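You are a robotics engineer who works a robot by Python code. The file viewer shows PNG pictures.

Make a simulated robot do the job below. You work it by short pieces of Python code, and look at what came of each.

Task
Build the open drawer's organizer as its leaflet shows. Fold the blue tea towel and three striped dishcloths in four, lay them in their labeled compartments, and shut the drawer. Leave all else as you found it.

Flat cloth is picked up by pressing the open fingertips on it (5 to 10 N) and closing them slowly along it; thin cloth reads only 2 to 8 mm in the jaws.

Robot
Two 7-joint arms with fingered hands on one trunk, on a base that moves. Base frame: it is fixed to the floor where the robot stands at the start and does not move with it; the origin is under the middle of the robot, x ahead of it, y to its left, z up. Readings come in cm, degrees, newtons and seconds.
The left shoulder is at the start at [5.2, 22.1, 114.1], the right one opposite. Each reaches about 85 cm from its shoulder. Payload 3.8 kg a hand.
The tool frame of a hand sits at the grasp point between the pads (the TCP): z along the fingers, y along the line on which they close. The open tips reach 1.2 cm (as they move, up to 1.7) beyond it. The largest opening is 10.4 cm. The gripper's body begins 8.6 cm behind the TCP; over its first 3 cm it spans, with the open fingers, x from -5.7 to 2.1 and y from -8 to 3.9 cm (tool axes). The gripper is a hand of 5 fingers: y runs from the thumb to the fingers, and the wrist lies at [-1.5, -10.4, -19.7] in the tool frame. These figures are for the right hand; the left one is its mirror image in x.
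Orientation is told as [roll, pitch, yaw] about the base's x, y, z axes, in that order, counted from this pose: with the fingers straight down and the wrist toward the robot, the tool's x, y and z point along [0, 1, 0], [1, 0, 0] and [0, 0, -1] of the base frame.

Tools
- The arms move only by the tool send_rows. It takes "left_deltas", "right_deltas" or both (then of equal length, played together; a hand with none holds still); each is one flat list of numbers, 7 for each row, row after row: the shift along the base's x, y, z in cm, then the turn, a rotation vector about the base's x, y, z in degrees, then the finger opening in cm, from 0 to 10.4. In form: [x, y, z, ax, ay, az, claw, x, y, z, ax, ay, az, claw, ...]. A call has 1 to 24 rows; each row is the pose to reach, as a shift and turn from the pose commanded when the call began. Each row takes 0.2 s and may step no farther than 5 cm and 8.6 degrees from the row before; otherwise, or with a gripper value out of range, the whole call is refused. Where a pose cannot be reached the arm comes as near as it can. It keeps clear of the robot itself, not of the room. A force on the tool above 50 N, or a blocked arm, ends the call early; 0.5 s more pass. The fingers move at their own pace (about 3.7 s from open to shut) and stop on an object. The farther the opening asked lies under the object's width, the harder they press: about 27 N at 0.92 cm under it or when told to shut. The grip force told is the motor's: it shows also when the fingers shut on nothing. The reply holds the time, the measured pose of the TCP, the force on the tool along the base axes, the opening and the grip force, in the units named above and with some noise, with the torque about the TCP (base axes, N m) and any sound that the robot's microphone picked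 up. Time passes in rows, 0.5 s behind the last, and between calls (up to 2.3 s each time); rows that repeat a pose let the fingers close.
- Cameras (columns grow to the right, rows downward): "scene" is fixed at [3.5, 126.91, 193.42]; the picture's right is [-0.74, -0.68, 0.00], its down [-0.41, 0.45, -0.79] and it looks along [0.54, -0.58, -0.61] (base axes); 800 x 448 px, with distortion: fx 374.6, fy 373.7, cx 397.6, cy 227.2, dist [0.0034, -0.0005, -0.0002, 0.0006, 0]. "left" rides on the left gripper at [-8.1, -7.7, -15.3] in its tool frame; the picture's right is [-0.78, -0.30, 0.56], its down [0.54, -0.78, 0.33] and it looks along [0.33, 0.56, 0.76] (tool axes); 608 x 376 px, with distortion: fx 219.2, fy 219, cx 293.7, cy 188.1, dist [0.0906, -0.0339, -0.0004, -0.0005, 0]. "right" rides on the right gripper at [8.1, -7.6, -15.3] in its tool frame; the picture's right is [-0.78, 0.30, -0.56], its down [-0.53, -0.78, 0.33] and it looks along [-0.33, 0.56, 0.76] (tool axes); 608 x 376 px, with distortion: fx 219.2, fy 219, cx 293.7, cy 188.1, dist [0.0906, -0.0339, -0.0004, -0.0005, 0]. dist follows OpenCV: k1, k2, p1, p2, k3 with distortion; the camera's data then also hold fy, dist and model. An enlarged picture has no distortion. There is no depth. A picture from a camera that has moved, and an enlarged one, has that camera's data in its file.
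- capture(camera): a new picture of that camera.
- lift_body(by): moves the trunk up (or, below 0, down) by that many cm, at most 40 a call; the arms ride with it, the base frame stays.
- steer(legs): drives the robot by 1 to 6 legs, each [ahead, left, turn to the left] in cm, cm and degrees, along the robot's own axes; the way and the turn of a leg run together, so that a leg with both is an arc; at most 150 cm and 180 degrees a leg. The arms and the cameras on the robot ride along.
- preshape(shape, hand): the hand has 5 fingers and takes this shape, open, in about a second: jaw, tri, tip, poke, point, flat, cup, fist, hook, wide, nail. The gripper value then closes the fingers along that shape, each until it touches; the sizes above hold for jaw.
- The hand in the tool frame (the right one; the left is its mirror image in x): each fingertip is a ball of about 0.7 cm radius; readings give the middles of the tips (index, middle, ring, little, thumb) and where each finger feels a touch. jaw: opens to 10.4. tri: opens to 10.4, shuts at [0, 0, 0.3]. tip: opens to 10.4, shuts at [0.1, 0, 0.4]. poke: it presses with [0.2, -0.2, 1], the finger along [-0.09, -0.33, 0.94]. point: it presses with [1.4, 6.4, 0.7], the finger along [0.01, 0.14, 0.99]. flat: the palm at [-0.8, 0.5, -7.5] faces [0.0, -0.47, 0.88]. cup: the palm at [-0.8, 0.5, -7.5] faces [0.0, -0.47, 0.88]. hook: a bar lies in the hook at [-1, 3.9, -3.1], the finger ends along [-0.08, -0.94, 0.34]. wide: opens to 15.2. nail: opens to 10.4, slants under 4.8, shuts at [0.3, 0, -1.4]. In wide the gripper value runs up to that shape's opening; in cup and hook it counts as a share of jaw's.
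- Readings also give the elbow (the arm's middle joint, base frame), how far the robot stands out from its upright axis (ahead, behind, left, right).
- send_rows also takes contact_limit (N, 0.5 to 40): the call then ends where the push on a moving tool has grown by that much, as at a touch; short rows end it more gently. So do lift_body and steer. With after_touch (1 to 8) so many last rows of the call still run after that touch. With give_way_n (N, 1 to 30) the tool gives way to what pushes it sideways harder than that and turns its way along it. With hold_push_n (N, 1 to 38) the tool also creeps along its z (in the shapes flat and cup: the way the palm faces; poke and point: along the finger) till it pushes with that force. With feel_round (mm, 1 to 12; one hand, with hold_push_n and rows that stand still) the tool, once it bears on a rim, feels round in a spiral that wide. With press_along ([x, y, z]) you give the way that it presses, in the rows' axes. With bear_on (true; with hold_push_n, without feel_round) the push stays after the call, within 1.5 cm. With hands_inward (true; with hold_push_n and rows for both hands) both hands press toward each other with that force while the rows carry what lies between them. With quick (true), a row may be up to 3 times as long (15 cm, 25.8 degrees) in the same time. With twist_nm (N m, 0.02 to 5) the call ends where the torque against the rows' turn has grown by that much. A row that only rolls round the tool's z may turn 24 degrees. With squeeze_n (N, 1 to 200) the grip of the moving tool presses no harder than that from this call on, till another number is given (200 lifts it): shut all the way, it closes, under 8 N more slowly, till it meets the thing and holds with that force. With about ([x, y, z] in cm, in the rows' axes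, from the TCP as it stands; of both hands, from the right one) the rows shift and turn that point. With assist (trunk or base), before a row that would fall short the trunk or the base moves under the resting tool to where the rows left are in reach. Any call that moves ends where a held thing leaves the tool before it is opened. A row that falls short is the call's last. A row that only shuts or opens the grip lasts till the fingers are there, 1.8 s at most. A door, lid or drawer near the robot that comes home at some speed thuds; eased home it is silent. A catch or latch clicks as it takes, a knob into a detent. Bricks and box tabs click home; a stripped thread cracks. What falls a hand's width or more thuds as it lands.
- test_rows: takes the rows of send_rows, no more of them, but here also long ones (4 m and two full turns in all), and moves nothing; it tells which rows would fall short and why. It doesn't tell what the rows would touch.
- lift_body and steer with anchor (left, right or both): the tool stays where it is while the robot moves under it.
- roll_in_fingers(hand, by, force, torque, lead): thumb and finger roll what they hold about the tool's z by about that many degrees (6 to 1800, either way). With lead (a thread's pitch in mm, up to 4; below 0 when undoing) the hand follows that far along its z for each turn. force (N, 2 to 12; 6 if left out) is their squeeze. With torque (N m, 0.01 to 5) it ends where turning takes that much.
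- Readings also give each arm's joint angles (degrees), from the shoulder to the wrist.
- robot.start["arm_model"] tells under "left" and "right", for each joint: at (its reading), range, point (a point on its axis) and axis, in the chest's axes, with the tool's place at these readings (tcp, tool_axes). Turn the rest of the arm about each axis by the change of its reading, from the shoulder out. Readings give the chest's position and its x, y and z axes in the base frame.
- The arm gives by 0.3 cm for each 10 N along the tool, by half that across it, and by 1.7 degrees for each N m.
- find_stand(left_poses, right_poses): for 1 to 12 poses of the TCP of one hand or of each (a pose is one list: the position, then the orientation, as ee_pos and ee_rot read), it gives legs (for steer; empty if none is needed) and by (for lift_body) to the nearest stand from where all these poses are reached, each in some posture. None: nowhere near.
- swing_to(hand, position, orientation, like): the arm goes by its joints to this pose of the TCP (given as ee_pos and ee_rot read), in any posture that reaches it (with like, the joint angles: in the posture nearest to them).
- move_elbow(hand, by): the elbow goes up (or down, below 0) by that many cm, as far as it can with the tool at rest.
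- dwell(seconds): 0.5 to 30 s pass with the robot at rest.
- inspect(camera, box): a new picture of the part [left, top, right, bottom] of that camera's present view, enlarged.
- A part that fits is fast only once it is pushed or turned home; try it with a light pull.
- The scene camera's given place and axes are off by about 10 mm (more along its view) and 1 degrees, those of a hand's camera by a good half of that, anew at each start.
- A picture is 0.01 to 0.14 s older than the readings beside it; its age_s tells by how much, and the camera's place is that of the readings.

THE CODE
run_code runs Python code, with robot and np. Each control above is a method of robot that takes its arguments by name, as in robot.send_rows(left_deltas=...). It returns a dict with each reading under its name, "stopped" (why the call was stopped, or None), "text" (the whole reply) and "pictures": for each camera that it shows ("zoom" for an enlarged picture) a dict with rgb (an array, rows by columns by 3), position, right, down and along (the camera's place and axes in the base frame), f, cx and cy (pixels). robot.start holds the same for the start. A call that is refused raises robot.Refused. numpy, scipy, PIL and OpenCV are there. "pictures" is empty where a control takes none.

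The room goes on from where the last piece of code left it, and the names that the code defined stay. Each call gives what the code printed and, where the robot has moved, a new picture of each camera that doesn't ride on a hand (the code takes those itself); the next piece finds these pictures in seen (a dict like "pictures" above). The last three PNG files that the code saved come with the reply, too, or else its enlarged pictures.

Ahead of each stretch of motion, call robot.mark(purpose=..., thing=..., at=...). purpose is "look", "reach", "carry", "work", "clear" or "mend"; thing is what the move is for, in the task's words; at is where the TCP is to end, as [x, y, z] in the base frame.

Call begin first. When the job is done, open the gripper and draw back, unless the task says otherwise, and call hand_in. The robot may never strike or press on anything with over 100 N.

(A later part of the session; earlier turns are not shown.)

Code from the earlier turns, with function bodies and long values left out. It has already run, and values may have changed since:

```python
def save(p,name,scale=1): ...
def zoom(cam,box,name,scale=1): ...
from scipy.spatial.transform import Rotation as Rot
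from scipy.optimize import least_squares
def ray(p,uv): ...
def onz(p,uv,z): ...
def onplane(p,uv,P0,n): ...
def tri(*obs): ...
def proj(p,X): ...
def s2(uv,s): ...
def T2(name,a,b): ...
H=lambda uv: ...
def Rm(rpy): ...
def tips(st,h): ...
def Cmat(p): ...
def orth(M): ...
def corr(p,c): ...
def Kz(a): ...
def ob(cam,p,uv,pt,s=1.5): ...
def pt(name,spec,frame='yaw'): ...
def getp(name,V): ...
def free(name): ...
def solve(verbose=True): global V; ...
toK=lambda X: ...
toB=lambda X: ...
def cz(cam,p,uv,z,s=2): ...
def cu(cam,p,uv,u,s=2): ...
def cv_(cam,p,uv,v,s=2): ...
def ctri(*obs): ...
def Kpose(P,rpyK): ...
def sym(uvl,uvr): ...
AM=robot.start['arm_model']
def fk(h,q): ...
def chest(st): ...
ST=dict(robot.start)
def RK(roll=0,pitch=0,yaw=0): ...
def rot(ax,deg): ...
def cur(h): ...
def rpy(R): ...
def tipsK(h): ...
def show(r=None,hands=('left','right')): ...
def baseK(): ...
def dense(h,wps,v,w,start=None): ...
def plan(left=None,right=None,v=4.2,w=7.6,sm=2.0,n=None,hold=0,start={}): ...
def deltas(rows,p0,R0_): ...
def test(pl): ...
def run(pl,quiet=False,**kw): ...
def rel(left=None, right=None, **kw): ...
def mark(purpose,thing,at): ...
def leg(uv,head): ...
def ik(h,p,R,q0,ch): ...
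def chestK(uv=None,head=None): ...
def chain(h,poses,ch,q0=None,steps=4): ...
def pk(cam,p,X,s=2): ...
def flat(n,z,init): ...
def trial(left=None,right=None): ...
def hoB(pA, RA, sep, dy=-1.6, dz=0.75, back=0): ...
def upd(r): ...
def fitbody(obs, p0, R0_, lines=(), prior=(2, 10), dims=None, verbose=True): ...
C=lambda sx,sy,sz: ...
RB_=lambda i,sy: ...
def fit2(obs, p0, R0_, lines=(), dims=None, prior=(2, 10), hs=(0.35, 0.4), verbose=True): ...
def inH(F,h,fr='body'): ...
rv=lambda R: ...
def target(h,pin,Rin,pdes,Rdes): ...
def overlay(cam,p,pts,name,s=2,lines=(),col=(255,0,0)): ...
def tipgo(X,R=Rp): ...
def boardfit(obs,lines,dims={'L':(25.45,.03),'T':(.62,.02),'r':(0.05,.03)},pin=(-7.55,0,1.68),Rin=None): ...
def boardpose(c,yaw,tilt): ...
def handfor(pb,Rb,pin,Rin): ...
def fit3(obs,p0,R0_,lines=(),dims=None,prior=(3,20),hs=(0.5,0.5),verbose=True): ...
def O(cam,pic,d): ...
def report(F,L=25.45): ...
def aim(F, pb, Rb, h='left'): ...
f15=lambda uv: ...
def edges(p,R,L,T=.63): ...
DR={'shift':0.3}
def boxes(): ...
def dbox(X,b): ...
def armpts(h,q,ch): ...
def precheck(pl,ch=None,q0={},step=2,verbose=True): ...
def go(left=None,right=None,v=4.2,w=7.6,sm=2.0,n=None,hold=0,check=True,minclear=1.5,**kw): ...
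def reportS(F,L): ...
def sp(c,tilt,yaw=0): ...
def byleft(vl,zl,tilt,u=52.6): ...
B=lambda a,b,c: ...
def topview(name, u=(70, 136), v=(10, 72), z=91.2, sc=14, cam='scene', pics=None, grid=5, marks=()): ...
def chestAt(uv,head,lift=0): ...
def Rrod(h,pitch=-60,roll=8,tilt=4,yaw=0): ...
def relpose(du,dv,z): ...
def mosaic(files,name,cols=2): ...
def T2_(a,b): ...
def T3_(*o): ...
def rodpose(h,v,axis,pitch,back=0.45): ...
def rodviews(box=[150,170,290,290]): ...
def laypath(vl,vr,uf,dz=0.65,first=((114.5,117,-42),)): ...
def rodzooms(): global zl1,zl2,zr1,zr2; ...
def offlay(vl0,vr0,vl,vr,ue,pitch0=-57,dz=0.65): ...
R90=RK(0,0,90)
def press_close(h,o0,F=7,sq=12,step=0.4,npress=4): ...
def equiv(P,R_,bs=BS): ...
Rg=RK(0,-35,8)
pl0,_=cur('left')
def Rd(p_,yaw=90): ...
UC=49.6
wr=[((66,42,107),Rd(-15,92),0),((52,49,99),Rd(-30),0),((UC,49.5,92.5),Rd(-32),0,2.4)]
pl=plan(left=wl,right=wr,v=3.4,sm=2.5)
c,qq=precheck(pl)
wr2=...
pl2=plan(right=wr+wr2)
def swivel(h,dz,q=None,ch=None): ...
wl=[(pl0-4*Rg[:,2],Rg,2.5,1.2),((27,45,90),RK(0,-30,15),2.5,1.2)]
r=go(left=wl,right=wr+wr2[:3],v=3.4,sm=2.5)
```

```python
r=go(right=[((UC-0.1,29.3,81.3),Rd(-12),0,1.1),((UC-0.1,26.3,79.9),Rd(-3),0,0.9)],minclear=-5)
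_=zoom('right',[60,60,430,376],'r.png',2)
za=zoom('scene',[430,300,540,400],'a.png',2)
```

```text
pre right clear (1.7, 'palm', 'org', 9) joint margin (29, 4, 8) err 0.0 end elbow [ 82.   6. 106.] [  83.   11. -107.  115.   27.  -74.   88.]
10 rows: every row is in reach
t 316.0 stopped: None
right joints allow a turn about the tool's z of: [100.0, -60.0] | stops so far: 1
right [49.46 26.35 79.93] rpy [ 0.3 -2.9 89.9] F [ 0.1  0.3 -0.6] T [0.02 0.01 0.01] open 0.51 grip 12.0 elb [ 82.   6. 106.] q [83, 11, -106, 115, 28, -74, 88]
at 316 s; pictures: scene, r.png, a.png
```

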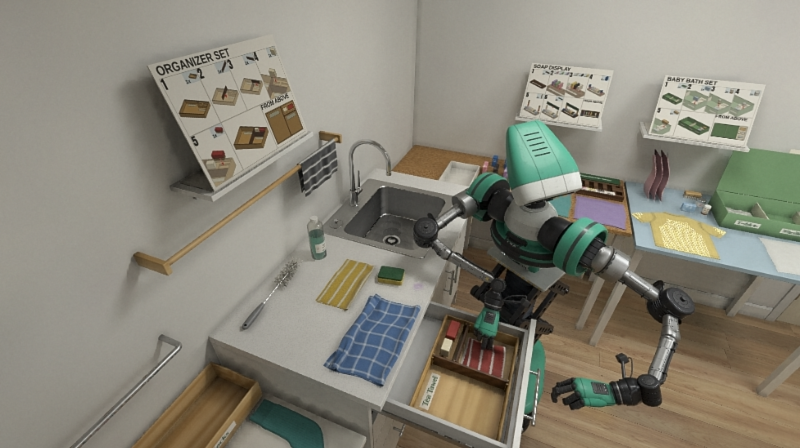

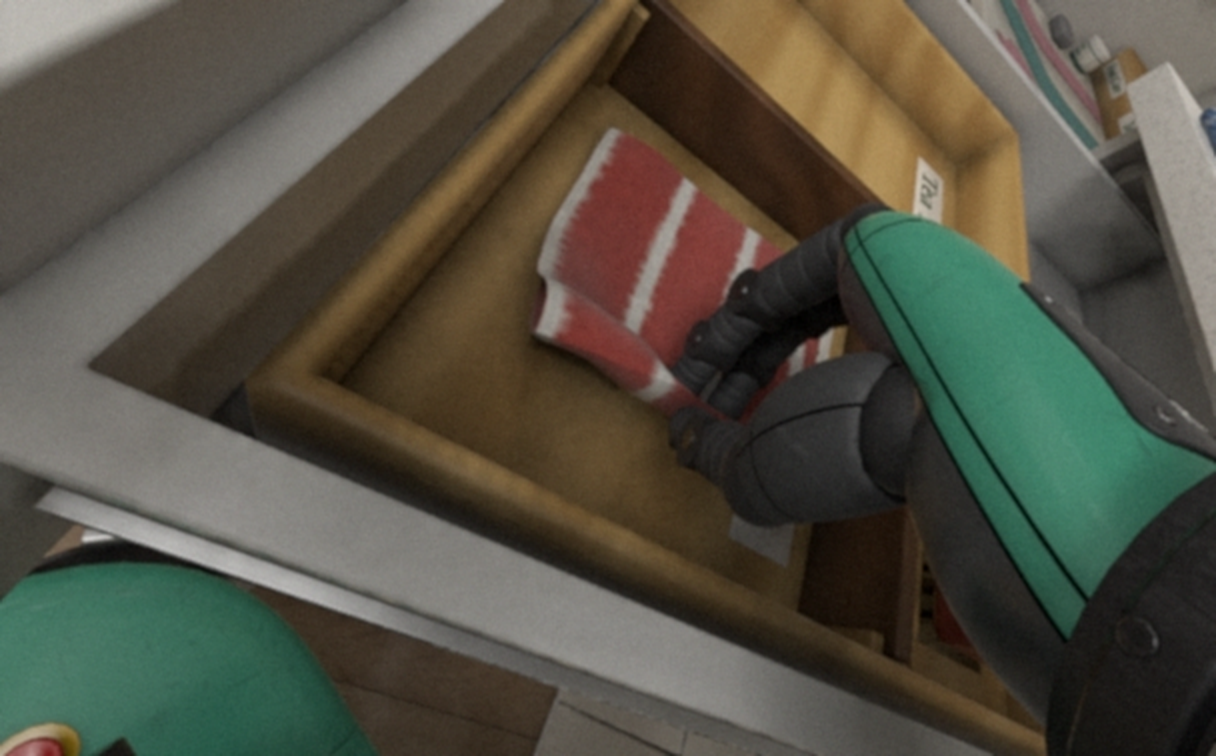

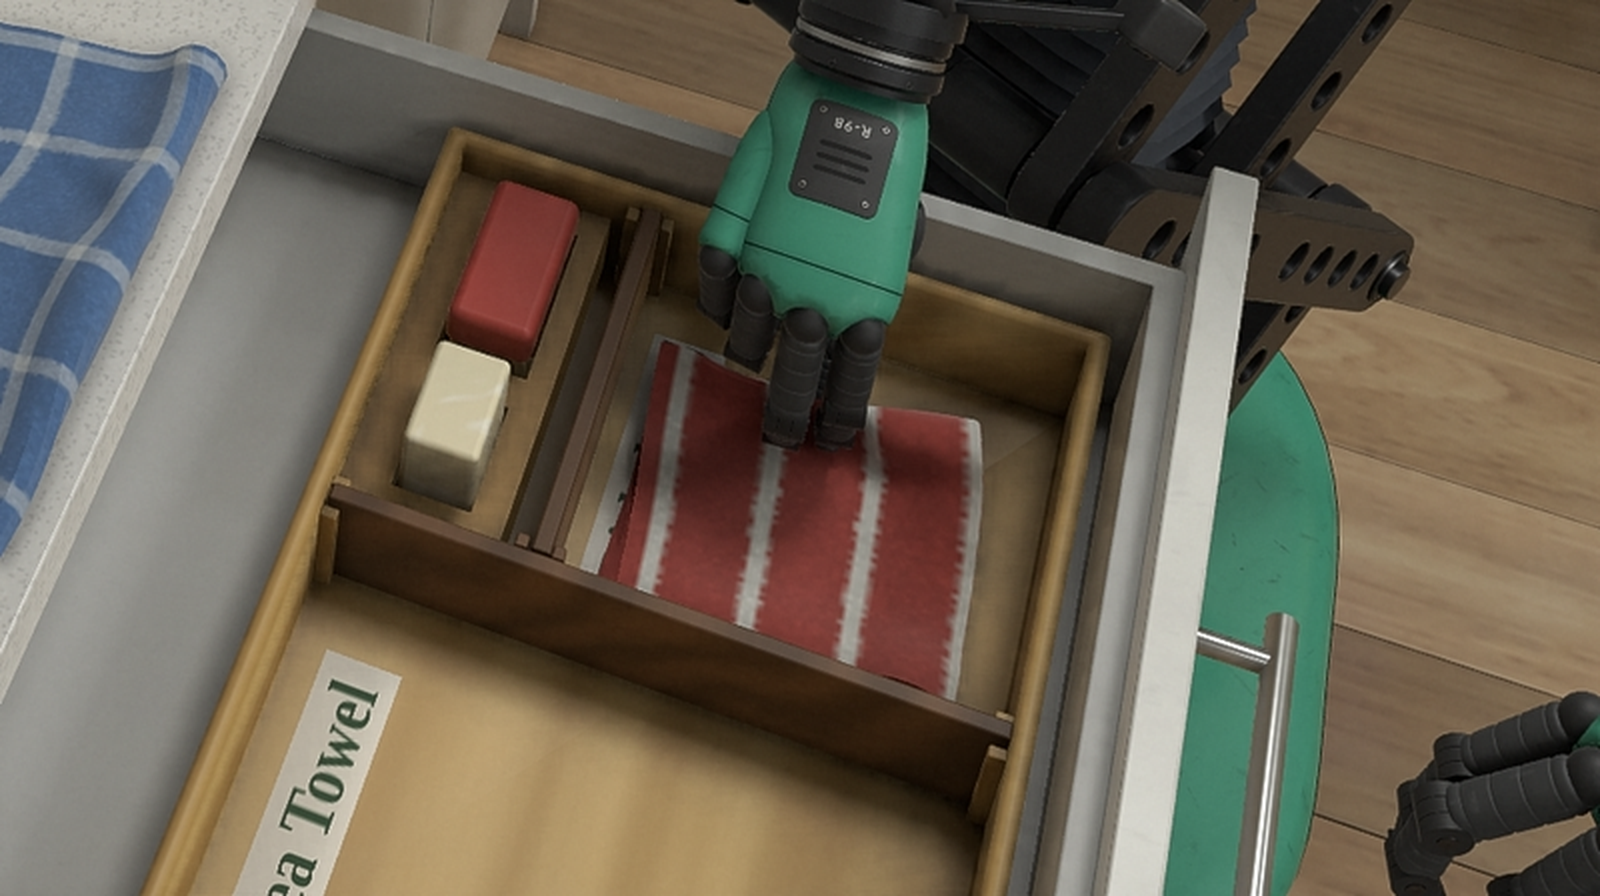

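```python
mark('clear','red striped dishcloth',(UC,26,88))
r=rel(right=[[0,0,-0.4,1.3],[0,0,-0.4,2.0],[0,-0.4,0.2,2.0],[0,-0.9,1.2,2.0],[0,-1.0,3,2.2],[0,-0.5,6,2.6]])
_=zoom('right',[60,60,430,376],'r.png',2)
mark('reach','yellow striped dishcloth (its middle, for the second fold)',(105.3,27.6,92))
r=go(right=[((54,27,97),Rd(-3),3.4),((72,27,104),R90,4.4),((103,27.3,104),R90,4.4)],minclear=1)
_=topview('r2.png',u=(92,118),v=(10,46),sc=24,cam='right',marks=[(105.3,27.6)])
_=topview('t.png',u=(36,70),v=(16,62),z=78.0,sc=20)
```

```text
t 318.6 stopped: None
right joints allow a turn about the tool's z of: [100.0, -230.0] | stops so far: 1
right [49.42 25.83 85.93] rpy [ 0.3 -3.  90. ] F [ 0.2  0.1 -0.6] T [0.02 0.03 0.01] open 2.43 grip 0.0 elb [ 83.   6. 109.] q [88, 12, -100, 120, 35, -80, 86]
 pre right clear (7.6, 'elbow', 'tap', 12) joint margin (18, 4, 4) err 0.0 end elbow [ 95. -13. 115.] [ 95.  58. -70.  76.  92. -70. -13.]
17 rows: every row is in reach
t 322.4 stopped: None
right joints allow a turn about the tool's z of: [150.0, -50.0] | stops so far: 1
right [102.96  27.25 103.87] rpy [ 0.1  0.3 89.9] F [-0.1  0.1 -0.5] T [ 0.01 -0.02  0.  ] open 4.2 grip 0.0 elb [ 95. -13. 115.] q [97, 59, -73, 76, 94, -70, -13]
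at 322 s; pictures: scene, r.png, r2.png, t.png
```

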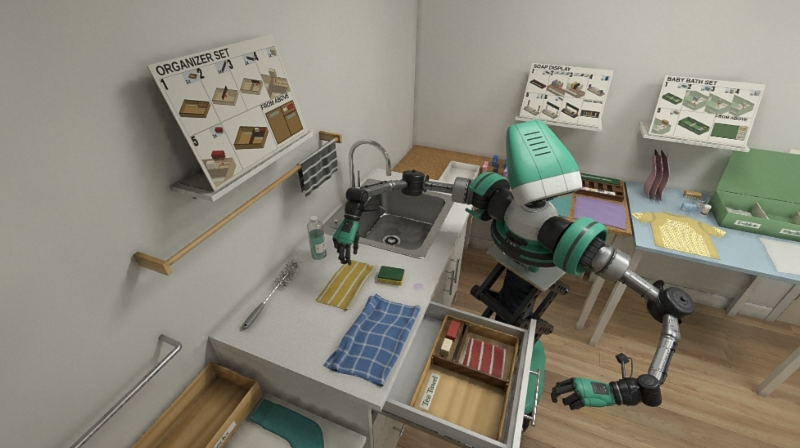

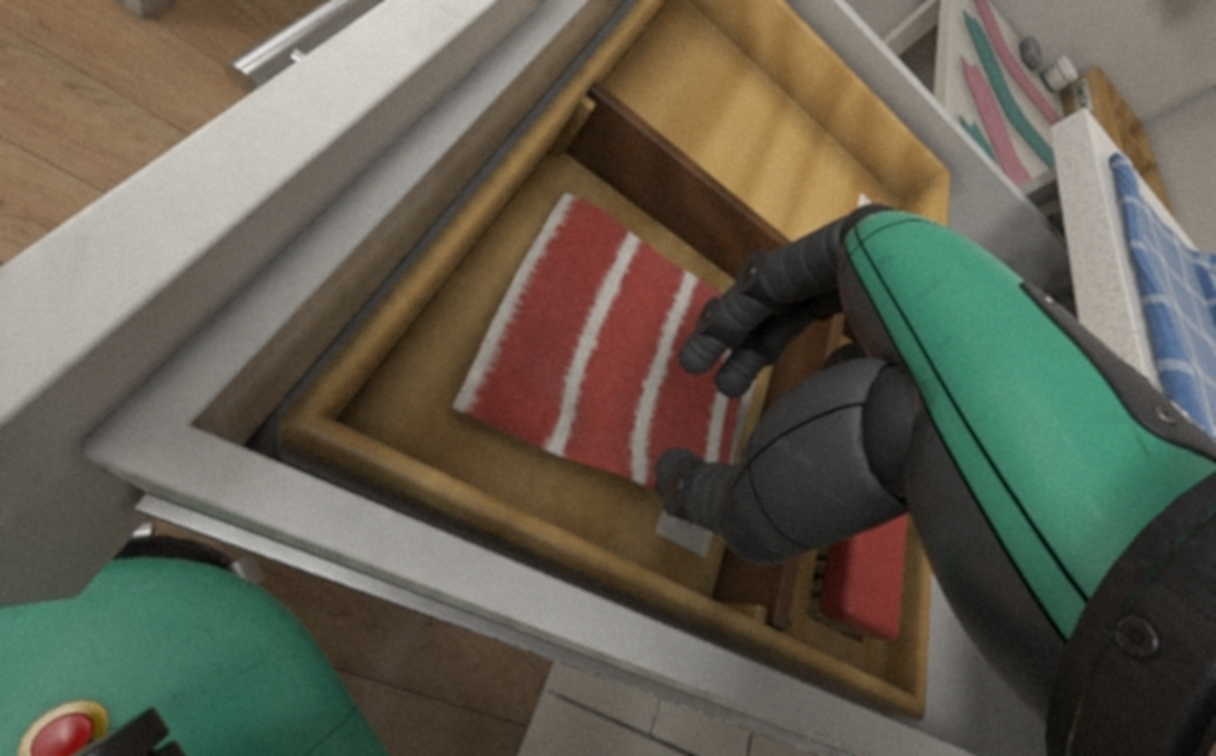

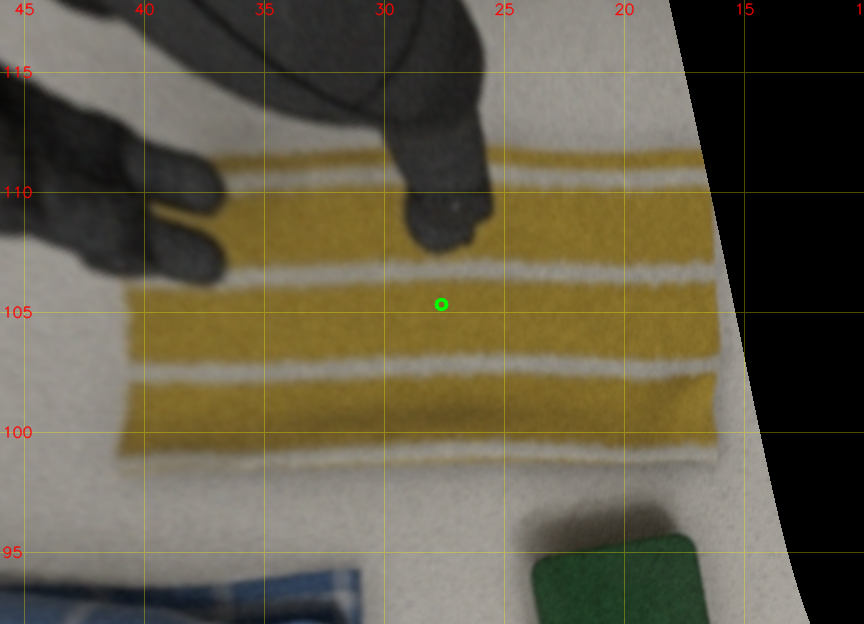

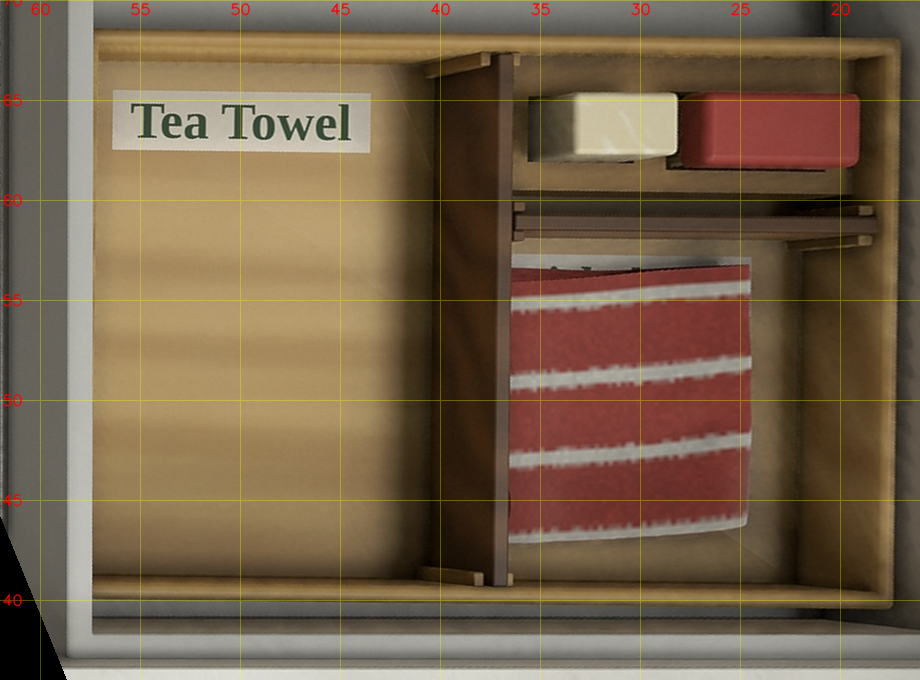

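```python
r=go(right=[((105.1,28.45,97),R90,4.4),((105.1,28.45,92.5),R90,4.4,1.6)],v=3)
if not r['stopped']:
    mark('work','yellow striped dishcloth (pinch the middle and lift: second fold)',(104,28.5,108))
    r=press_close('right',4.4)
_=zoom('right',[130,100,430,330],'r.png',2)
_=zoom('scene',[300,235,400,325],'a.png',2)
```

```text
pre right clear (5.4, 'palm', 'counter', 7) joint margin (46, 6, 0) err 0.0 end elbow [ 94. -13. 112.] [ 86.  57. -76.  71.  94. -57. -20.]
8 rows: every row is in reach
t 324.4 stopped: None
right joints allow a turn about the tool's z of: [140.0, -40.0] | stops so far: 1
right [105.14  28.48  92.53] rpy [-0.2 -0.3 89.9] F [0.3 0.7 0. ] T [-0.07  0.03  0.04] open 4.2 grip 0.0 elb [ 95. -13. 112.] q [86, 57, -76, 71, 94, -56, -20]
t 325.5 stopped: None
right joints allow a turn about the tool's z of: [140.0, -40.0] | stops so far: 1
right [105.12  28.51  92.05] rpy [-0.3 -0.5 89.9] F [0.4 0.  6.8] T [-0.09  0.    0.02] open 4.44 grip 0.1 elb [ 94. -13. 111.] q [85, 57, -76, 71, 94, -55, -20]
t 328.7 stopped: None
right joints allow a turn about the tool's z of: [140.0, -40.0] | stops so far: 1
right [105.05  28.61  91.94] rpy [-0.3 -0.8 89.9] F [0.1 1.4 7.5] T [0.09 0.05 0.01] open 1.38 grip 11.8 elb [ 94. -13. 111.] q [85, 57, -76, 71, 94, -55, -20]
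[[0.77, 1.13, 0.28], [-0.88, 1.21, 0.16], [-2.47, -0.52, -6.46], [-3.68, -0.45, -7.08], [0.23, -0.37, -0.03]]
at 329 s; pictures: scene, r.png, a.png
```

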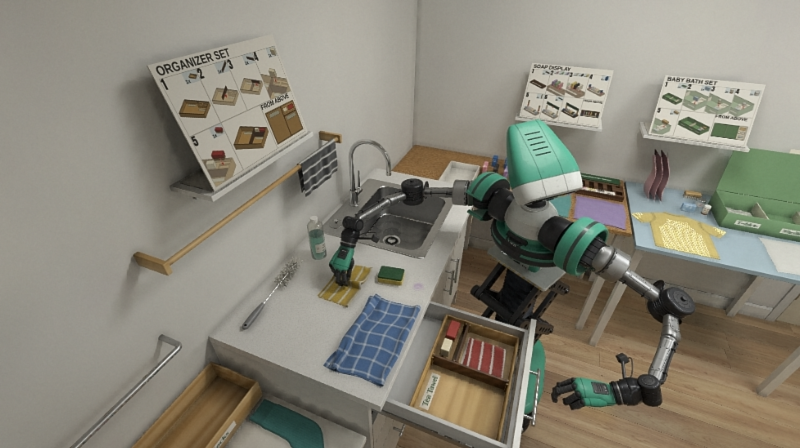

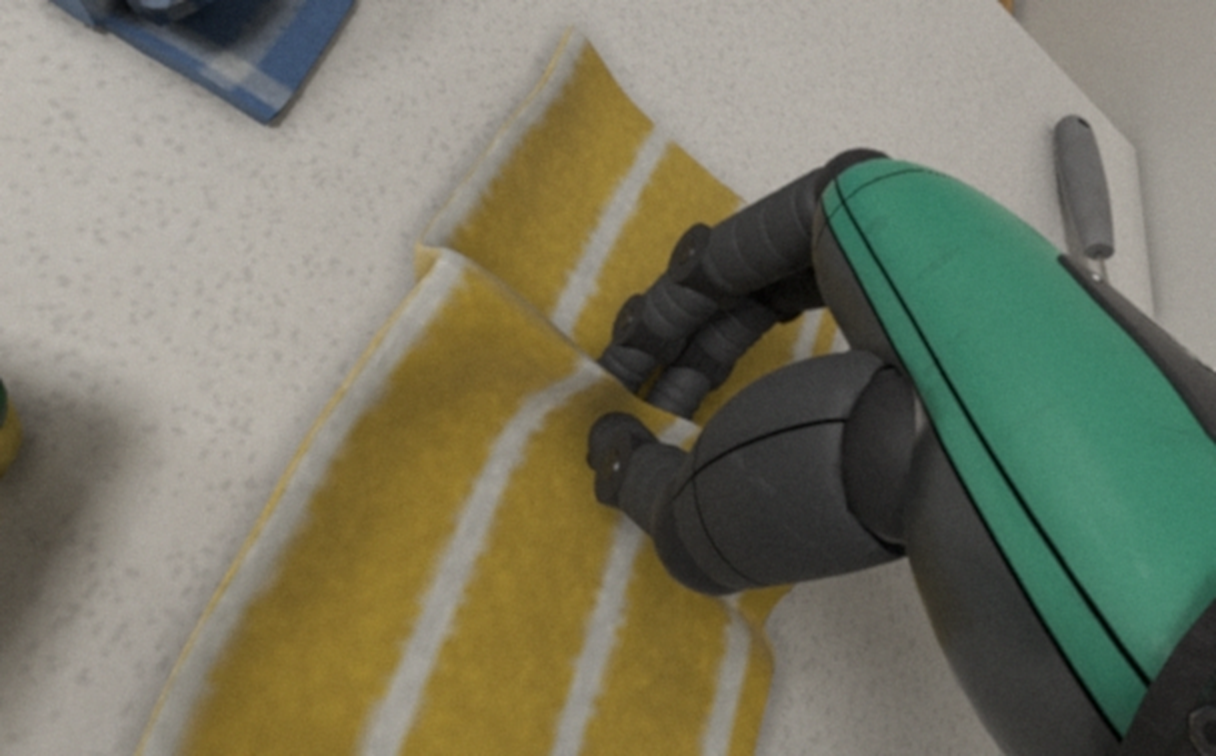

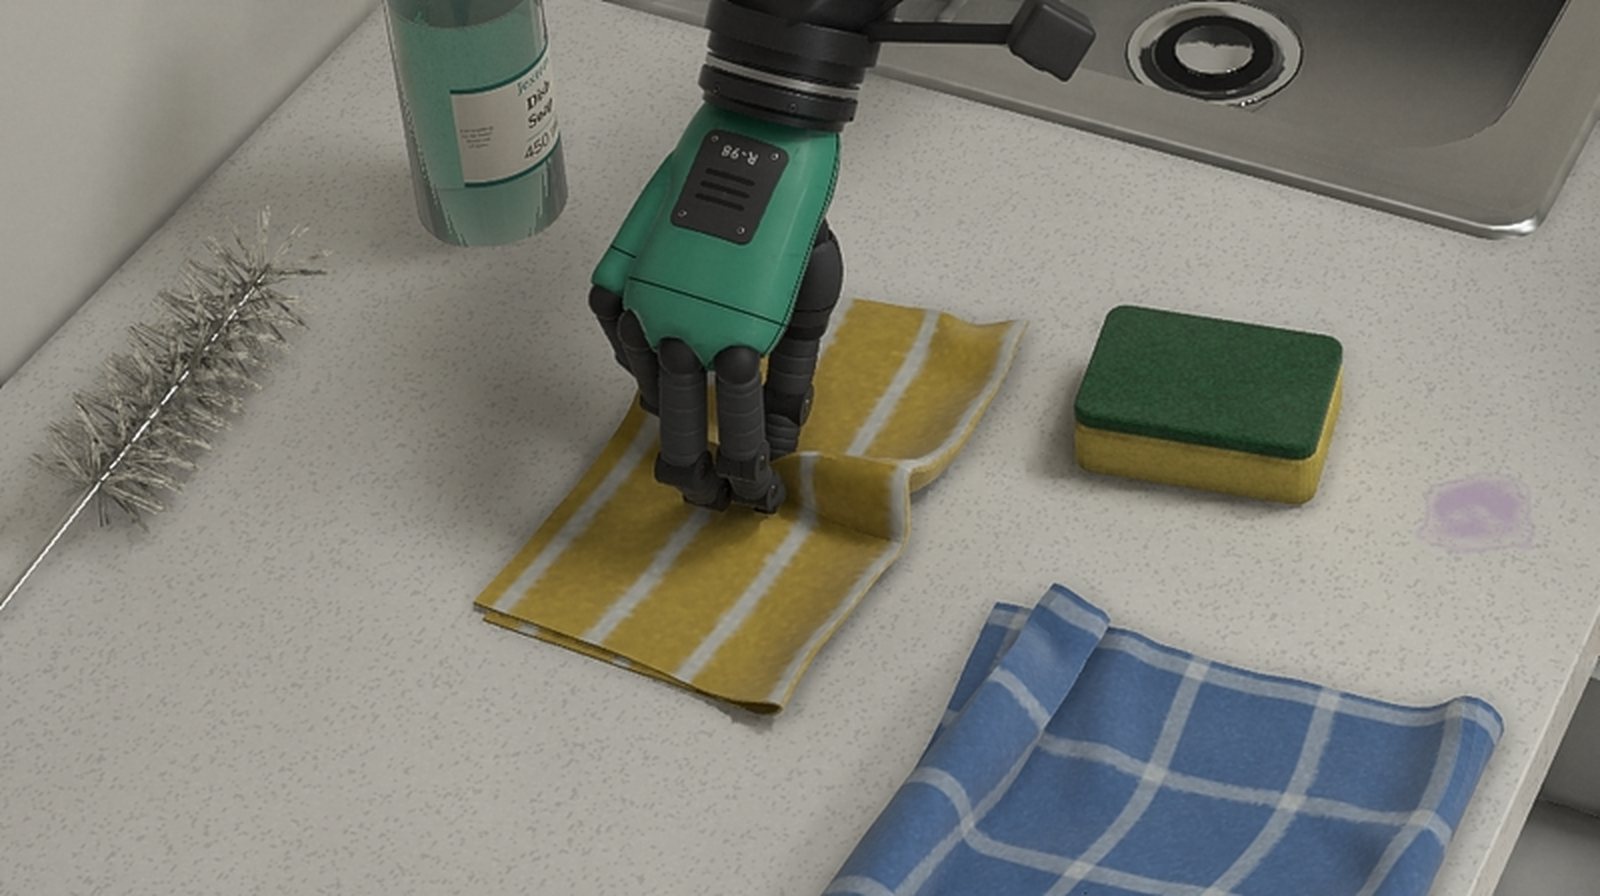

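```python
p0_,_=cur('right')
def carrypath(p0_):
    return [(p0_+[0,0,3],R90,0,1.2),(p0_+[-0.5,0,13],R90,0,2.2),((p0_[0]-6,p0_[1]+1.5,109.5),R90,0,2.6),((68,42,108),Rd(-15),0),((53,49,99),Rd(-30),0),((UC,49.5,92.5),Rd(-32),0,2.4)]+wr2[:3]
pl=plan(right=carrypath(p0_),v=3.6,sm=2.5); c,qq=precheck(pl); ok=test(pl)
if ok and c>2.5:
    mark('carry','yellow striped dishcloth (to the Dishcloths compartment)',(UC,26.3,81))
    r=run(pl)
    _=zoom('right',[60,60,430,376],'r.png',2)
    za=zoom('scene',[430,300,540,400],'a.png',2)
```

```text
pre right clear (4.8, 'palm', 'dwallR', 42) joint margin (23, 2, 28) err 0.0 end elbow [ 82.   4. 102.] [  73.   13. -101.  112.   -1.  -73.   87.]
43 rows: every row is in reach
t 338.6 stopped: None
right joints allow a turn about the tool's z of: [70.0, -360.0] | stops so far: 1
right [49.65 32.84 83.39] rpy [ -0.2 -24.4  90.1] F [-0.3  0.2 -0.4] T [ 0.01 -0.04 -0.03] open 1.26 grip 11.7 elb [ 82.   4. 103.] q [75, 12, -103, 112, 0, -74, 89]
at 339 s; pictures: scene, r.png, a.png
```

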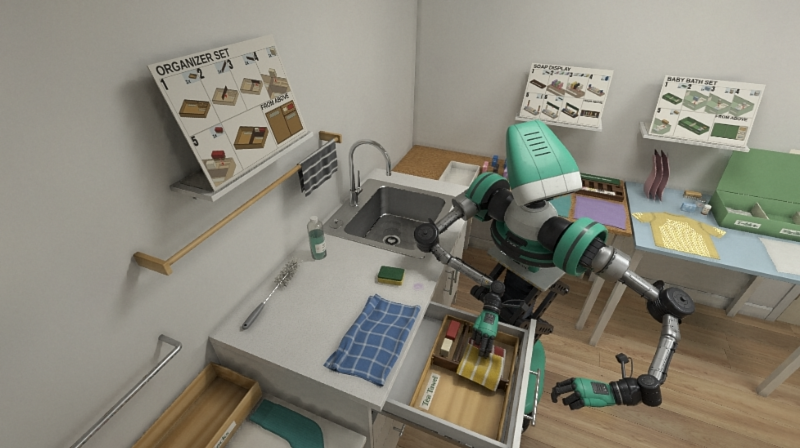

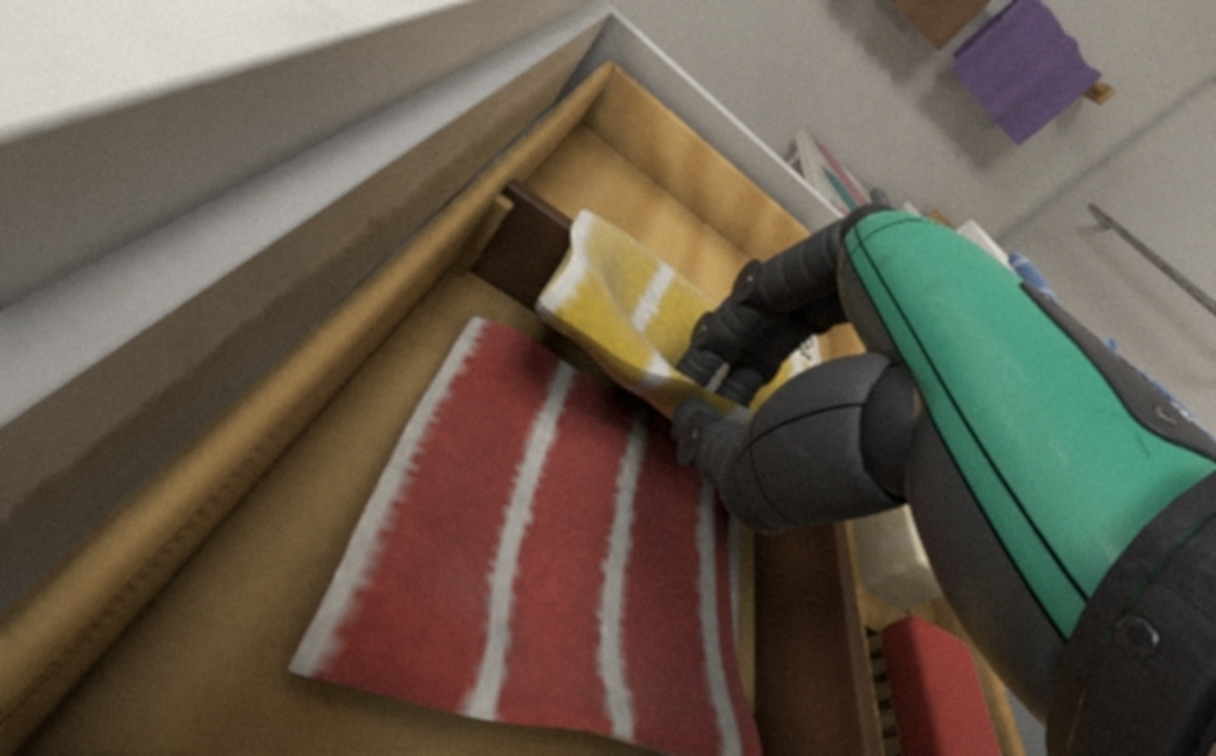

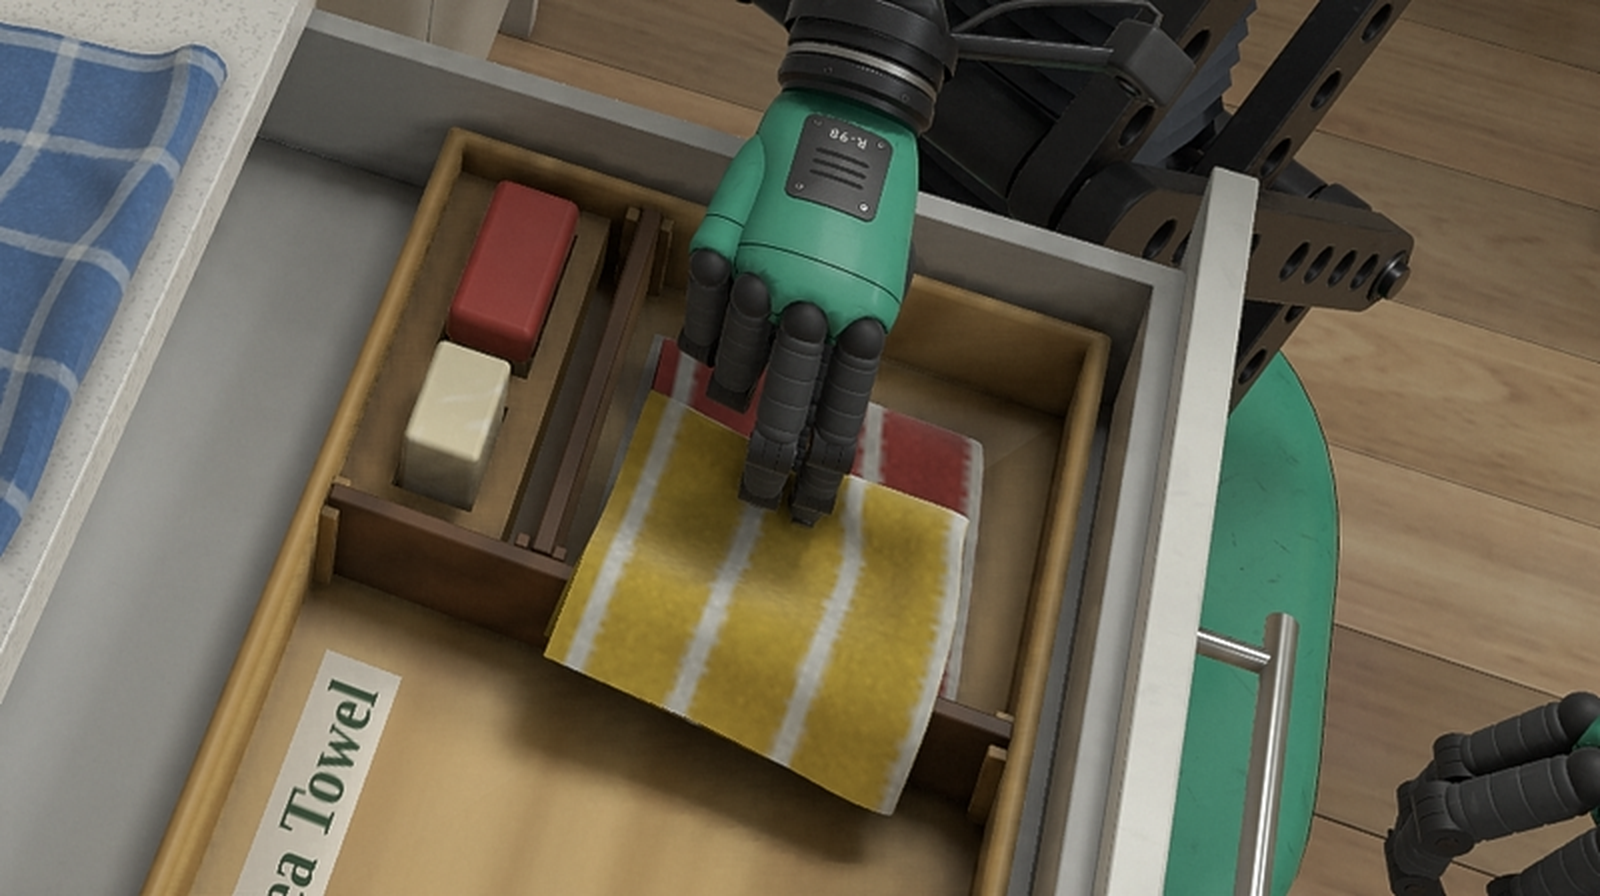

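```python
r=go(right=[((UC-0.2,29.3,82.4),Rd(-13,94),0,1.1),((UC-0.2,26.4,80.8),Rd(-3,94),0,0.9)],minclear=-5)
za=zoom('scene',[430,300,540,400],'a.png',2)
_=zoom('right',[60,60,430,376],'r.png',2)
```

```text
pre right clear (2.6, 'palm', 'org', 9) joint margin (28, 4, 4) err 0.0 end elbow [ 83.   4. 104.] [  77.   14. -101.  116.   26.  -75.   78.]
10 rows: every row is in reach
t 341.3 stopped: None
right joints allow a turn about the tool's z of: [110.0, -60.0] | stops so far: 1
right [49.45 26.42 80.91] rpy [ 0.3 -2.8 93.9] F [ 0.   0.3 -0.5] T [ 0.01 -0.    0.01] open 1.23 grip 11.6 elb [ 83.   4. 104.] q [77, 14, -100, 116, 26, -75, 78]
at 341 s; pictures: scene, a.png, r.png
```

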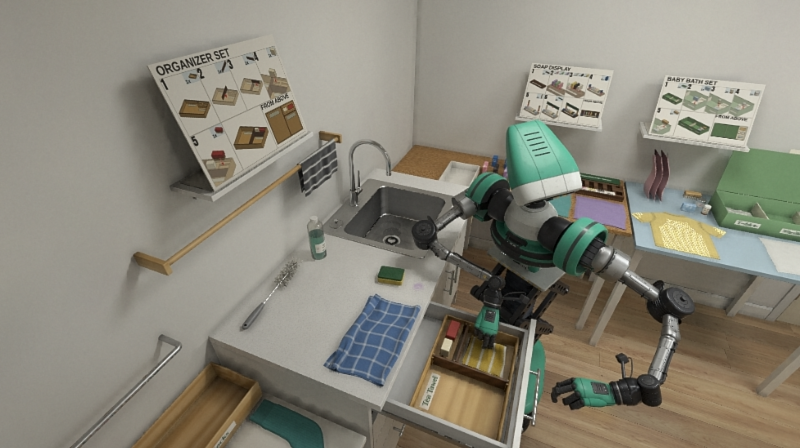

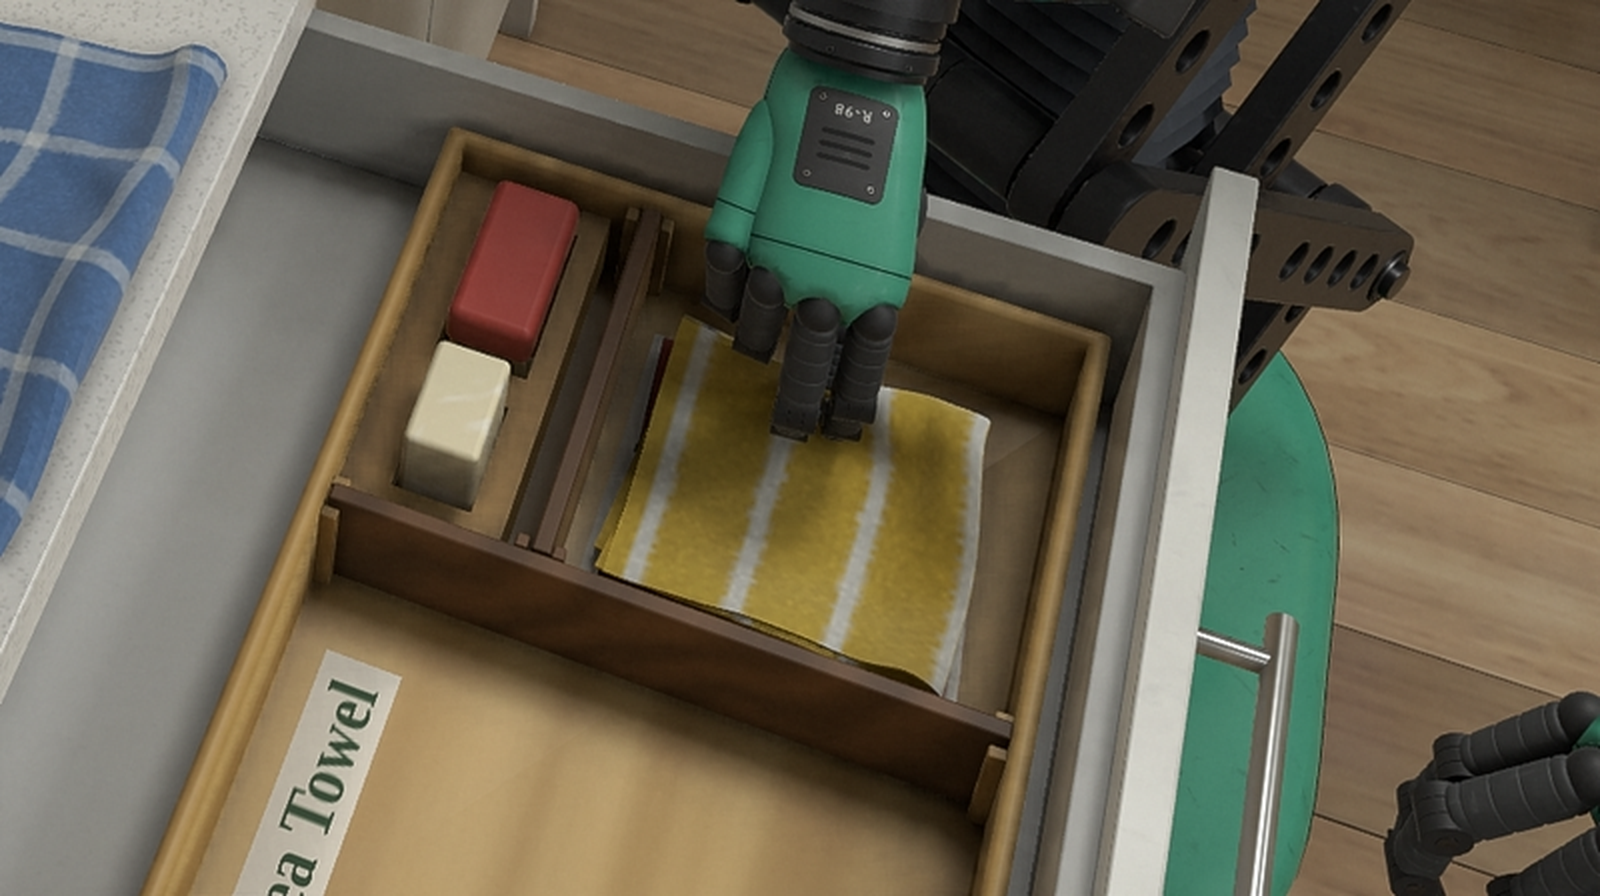

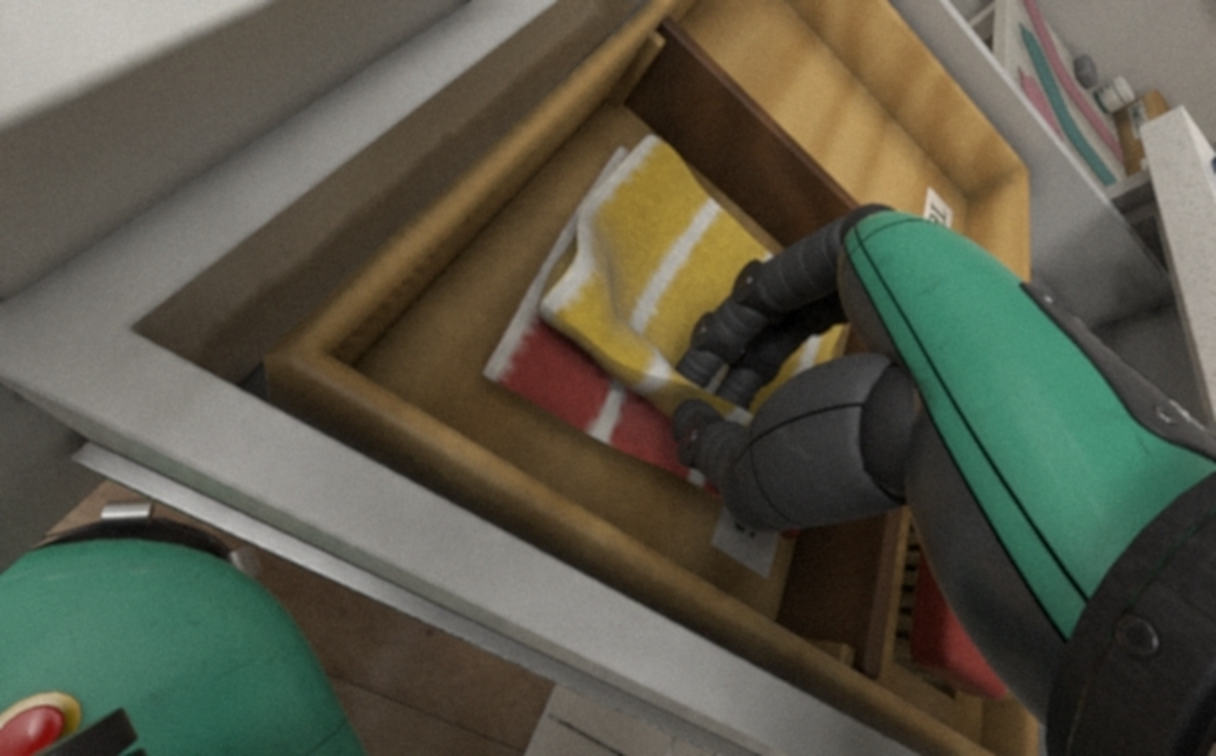

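```python
mark('clear','yellow striped dishcloth',(UC,26,88))
r=rel(right=[[0,0,-0.4,1.6],[0,0,-0.4,2.2],[0,-0.4,0.2,2.2],[0,-0.9,1.2,2.2],[0,-1.0,3,2.4],[0,-0.5,6,2.8]])
_=zoom('right',[60,60,430,376],'r.png',2)
zb=zoom('scene',[420,240,600,448],'a.png',2)
GS=((45,-5),2)
pl_e,Rl_e=equiv((114,15.0,132.4),Rrod('left',-57),GS); pr_e,Rr_e=equiv((114,-4.5,131.8),Rrod('right',-57),GS)
print(pl_e,rpy(Rl_e),pr_e,rpy(Rr_e))
wl=[((33,54,103),RK(0,-32,25),3.0),(pl_e,Rl_e,3.8)]; wr=[((54,28,98),Rd(-10,88),3.2),(pr_e,Rr_e,3.6)]
pl=plan(left=wl,right=wr); c,qq=precheck(pl); test(pl)
ch=chestAt(*GS,0)
for h,v_ in(('left',15.0),('right',-4.5)):
    chain(h,[((126.9,v_,131.3),Rrod(h,-57)),((111,v_+5,131),Rrod(h,-48)),((114.8,v_+22.3,106.6),Rrod(h,-33)),((100.6,v_+22.3,93.3),Rrod(h,-10))],ch,q0=qq[h])
```

```text
t 343.4 stopped: None
right joints allow a turn about the tool's z of: [100.0, -230.0] | stops so far: 1
right [49.44 25.88 86.88] rpy [ 0.3 -2.8 93.9] F [-0.2 -0.  -0.4] T [ 0.03 -0.02  0.  ] open 2.82 grip 0.0 elb [ 83.   5. 106.] q [82, 15, -94, 121, 34, -80, 77]
[ 63.23  58.76 132.4 ] [  8.1  -56.15  43.83] [ 79.82  48.51 131.8 ] [ -8.1  -56.15  72.77]
 pre left clear (12.0, 'palm', 'front', 0) joint margin (16, 2, 16) err 0.0 end elbow [ 19.  30. 126.] [-49. 131.  79.  91.  37. -34.  66.]
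 pre right clear (8.6, 'palm', 'dwallR', 0) joint margin (18, 4, 2) err 0.0 end elbow [ 87.   2. 121.] [110.  25. -73.  86.  19. -61.  61.]
17 rows: every row is in reach
left [126.9  15.  131.3] [-63. 147.  90.  60.  39. -20.  52.] err 2.3 elbow [ 74.  32. 122.]
left [111.  20. 131.] [-51. 123.  89.  94.  59. -41.  42.] err 0.0 elbow [ 65.  41. 123.]
left [114.8  37.3 106.6] [-66. 114.  74.  76.  98. -20.  -3.] err 0.0 elbow [ 63.  43. 117.]
left [100.6  37.3  93.3] [-66.  97.  68.  98.  88. -36.   7.] err 0.0 elbow [ 55.  46. 115.]
right [126.9  -4.5 131.3] [112.   5. -74.  40.  23. -35.  52.] err 0.0 elbow [ 79. -26. 122.]
right [111.    0.5 131. ] [114.  16. -72.  83.  29. -70.  59.] err 0.0 elbow [ 79. -31. 123.]
right [114.8  17.8 106.6] [ 99. -20. -82.  39.  23. -57.  68.] err 0.0 elbow [ 77. -13. 115.]
right [100.6  17.8  93.3] [ 87. -10. -82.  69.  32. -78.  75.] err 0.0 elbow [ 79. -18. 109.]
at 343 s; pictures: scene, r.png, a.png
```

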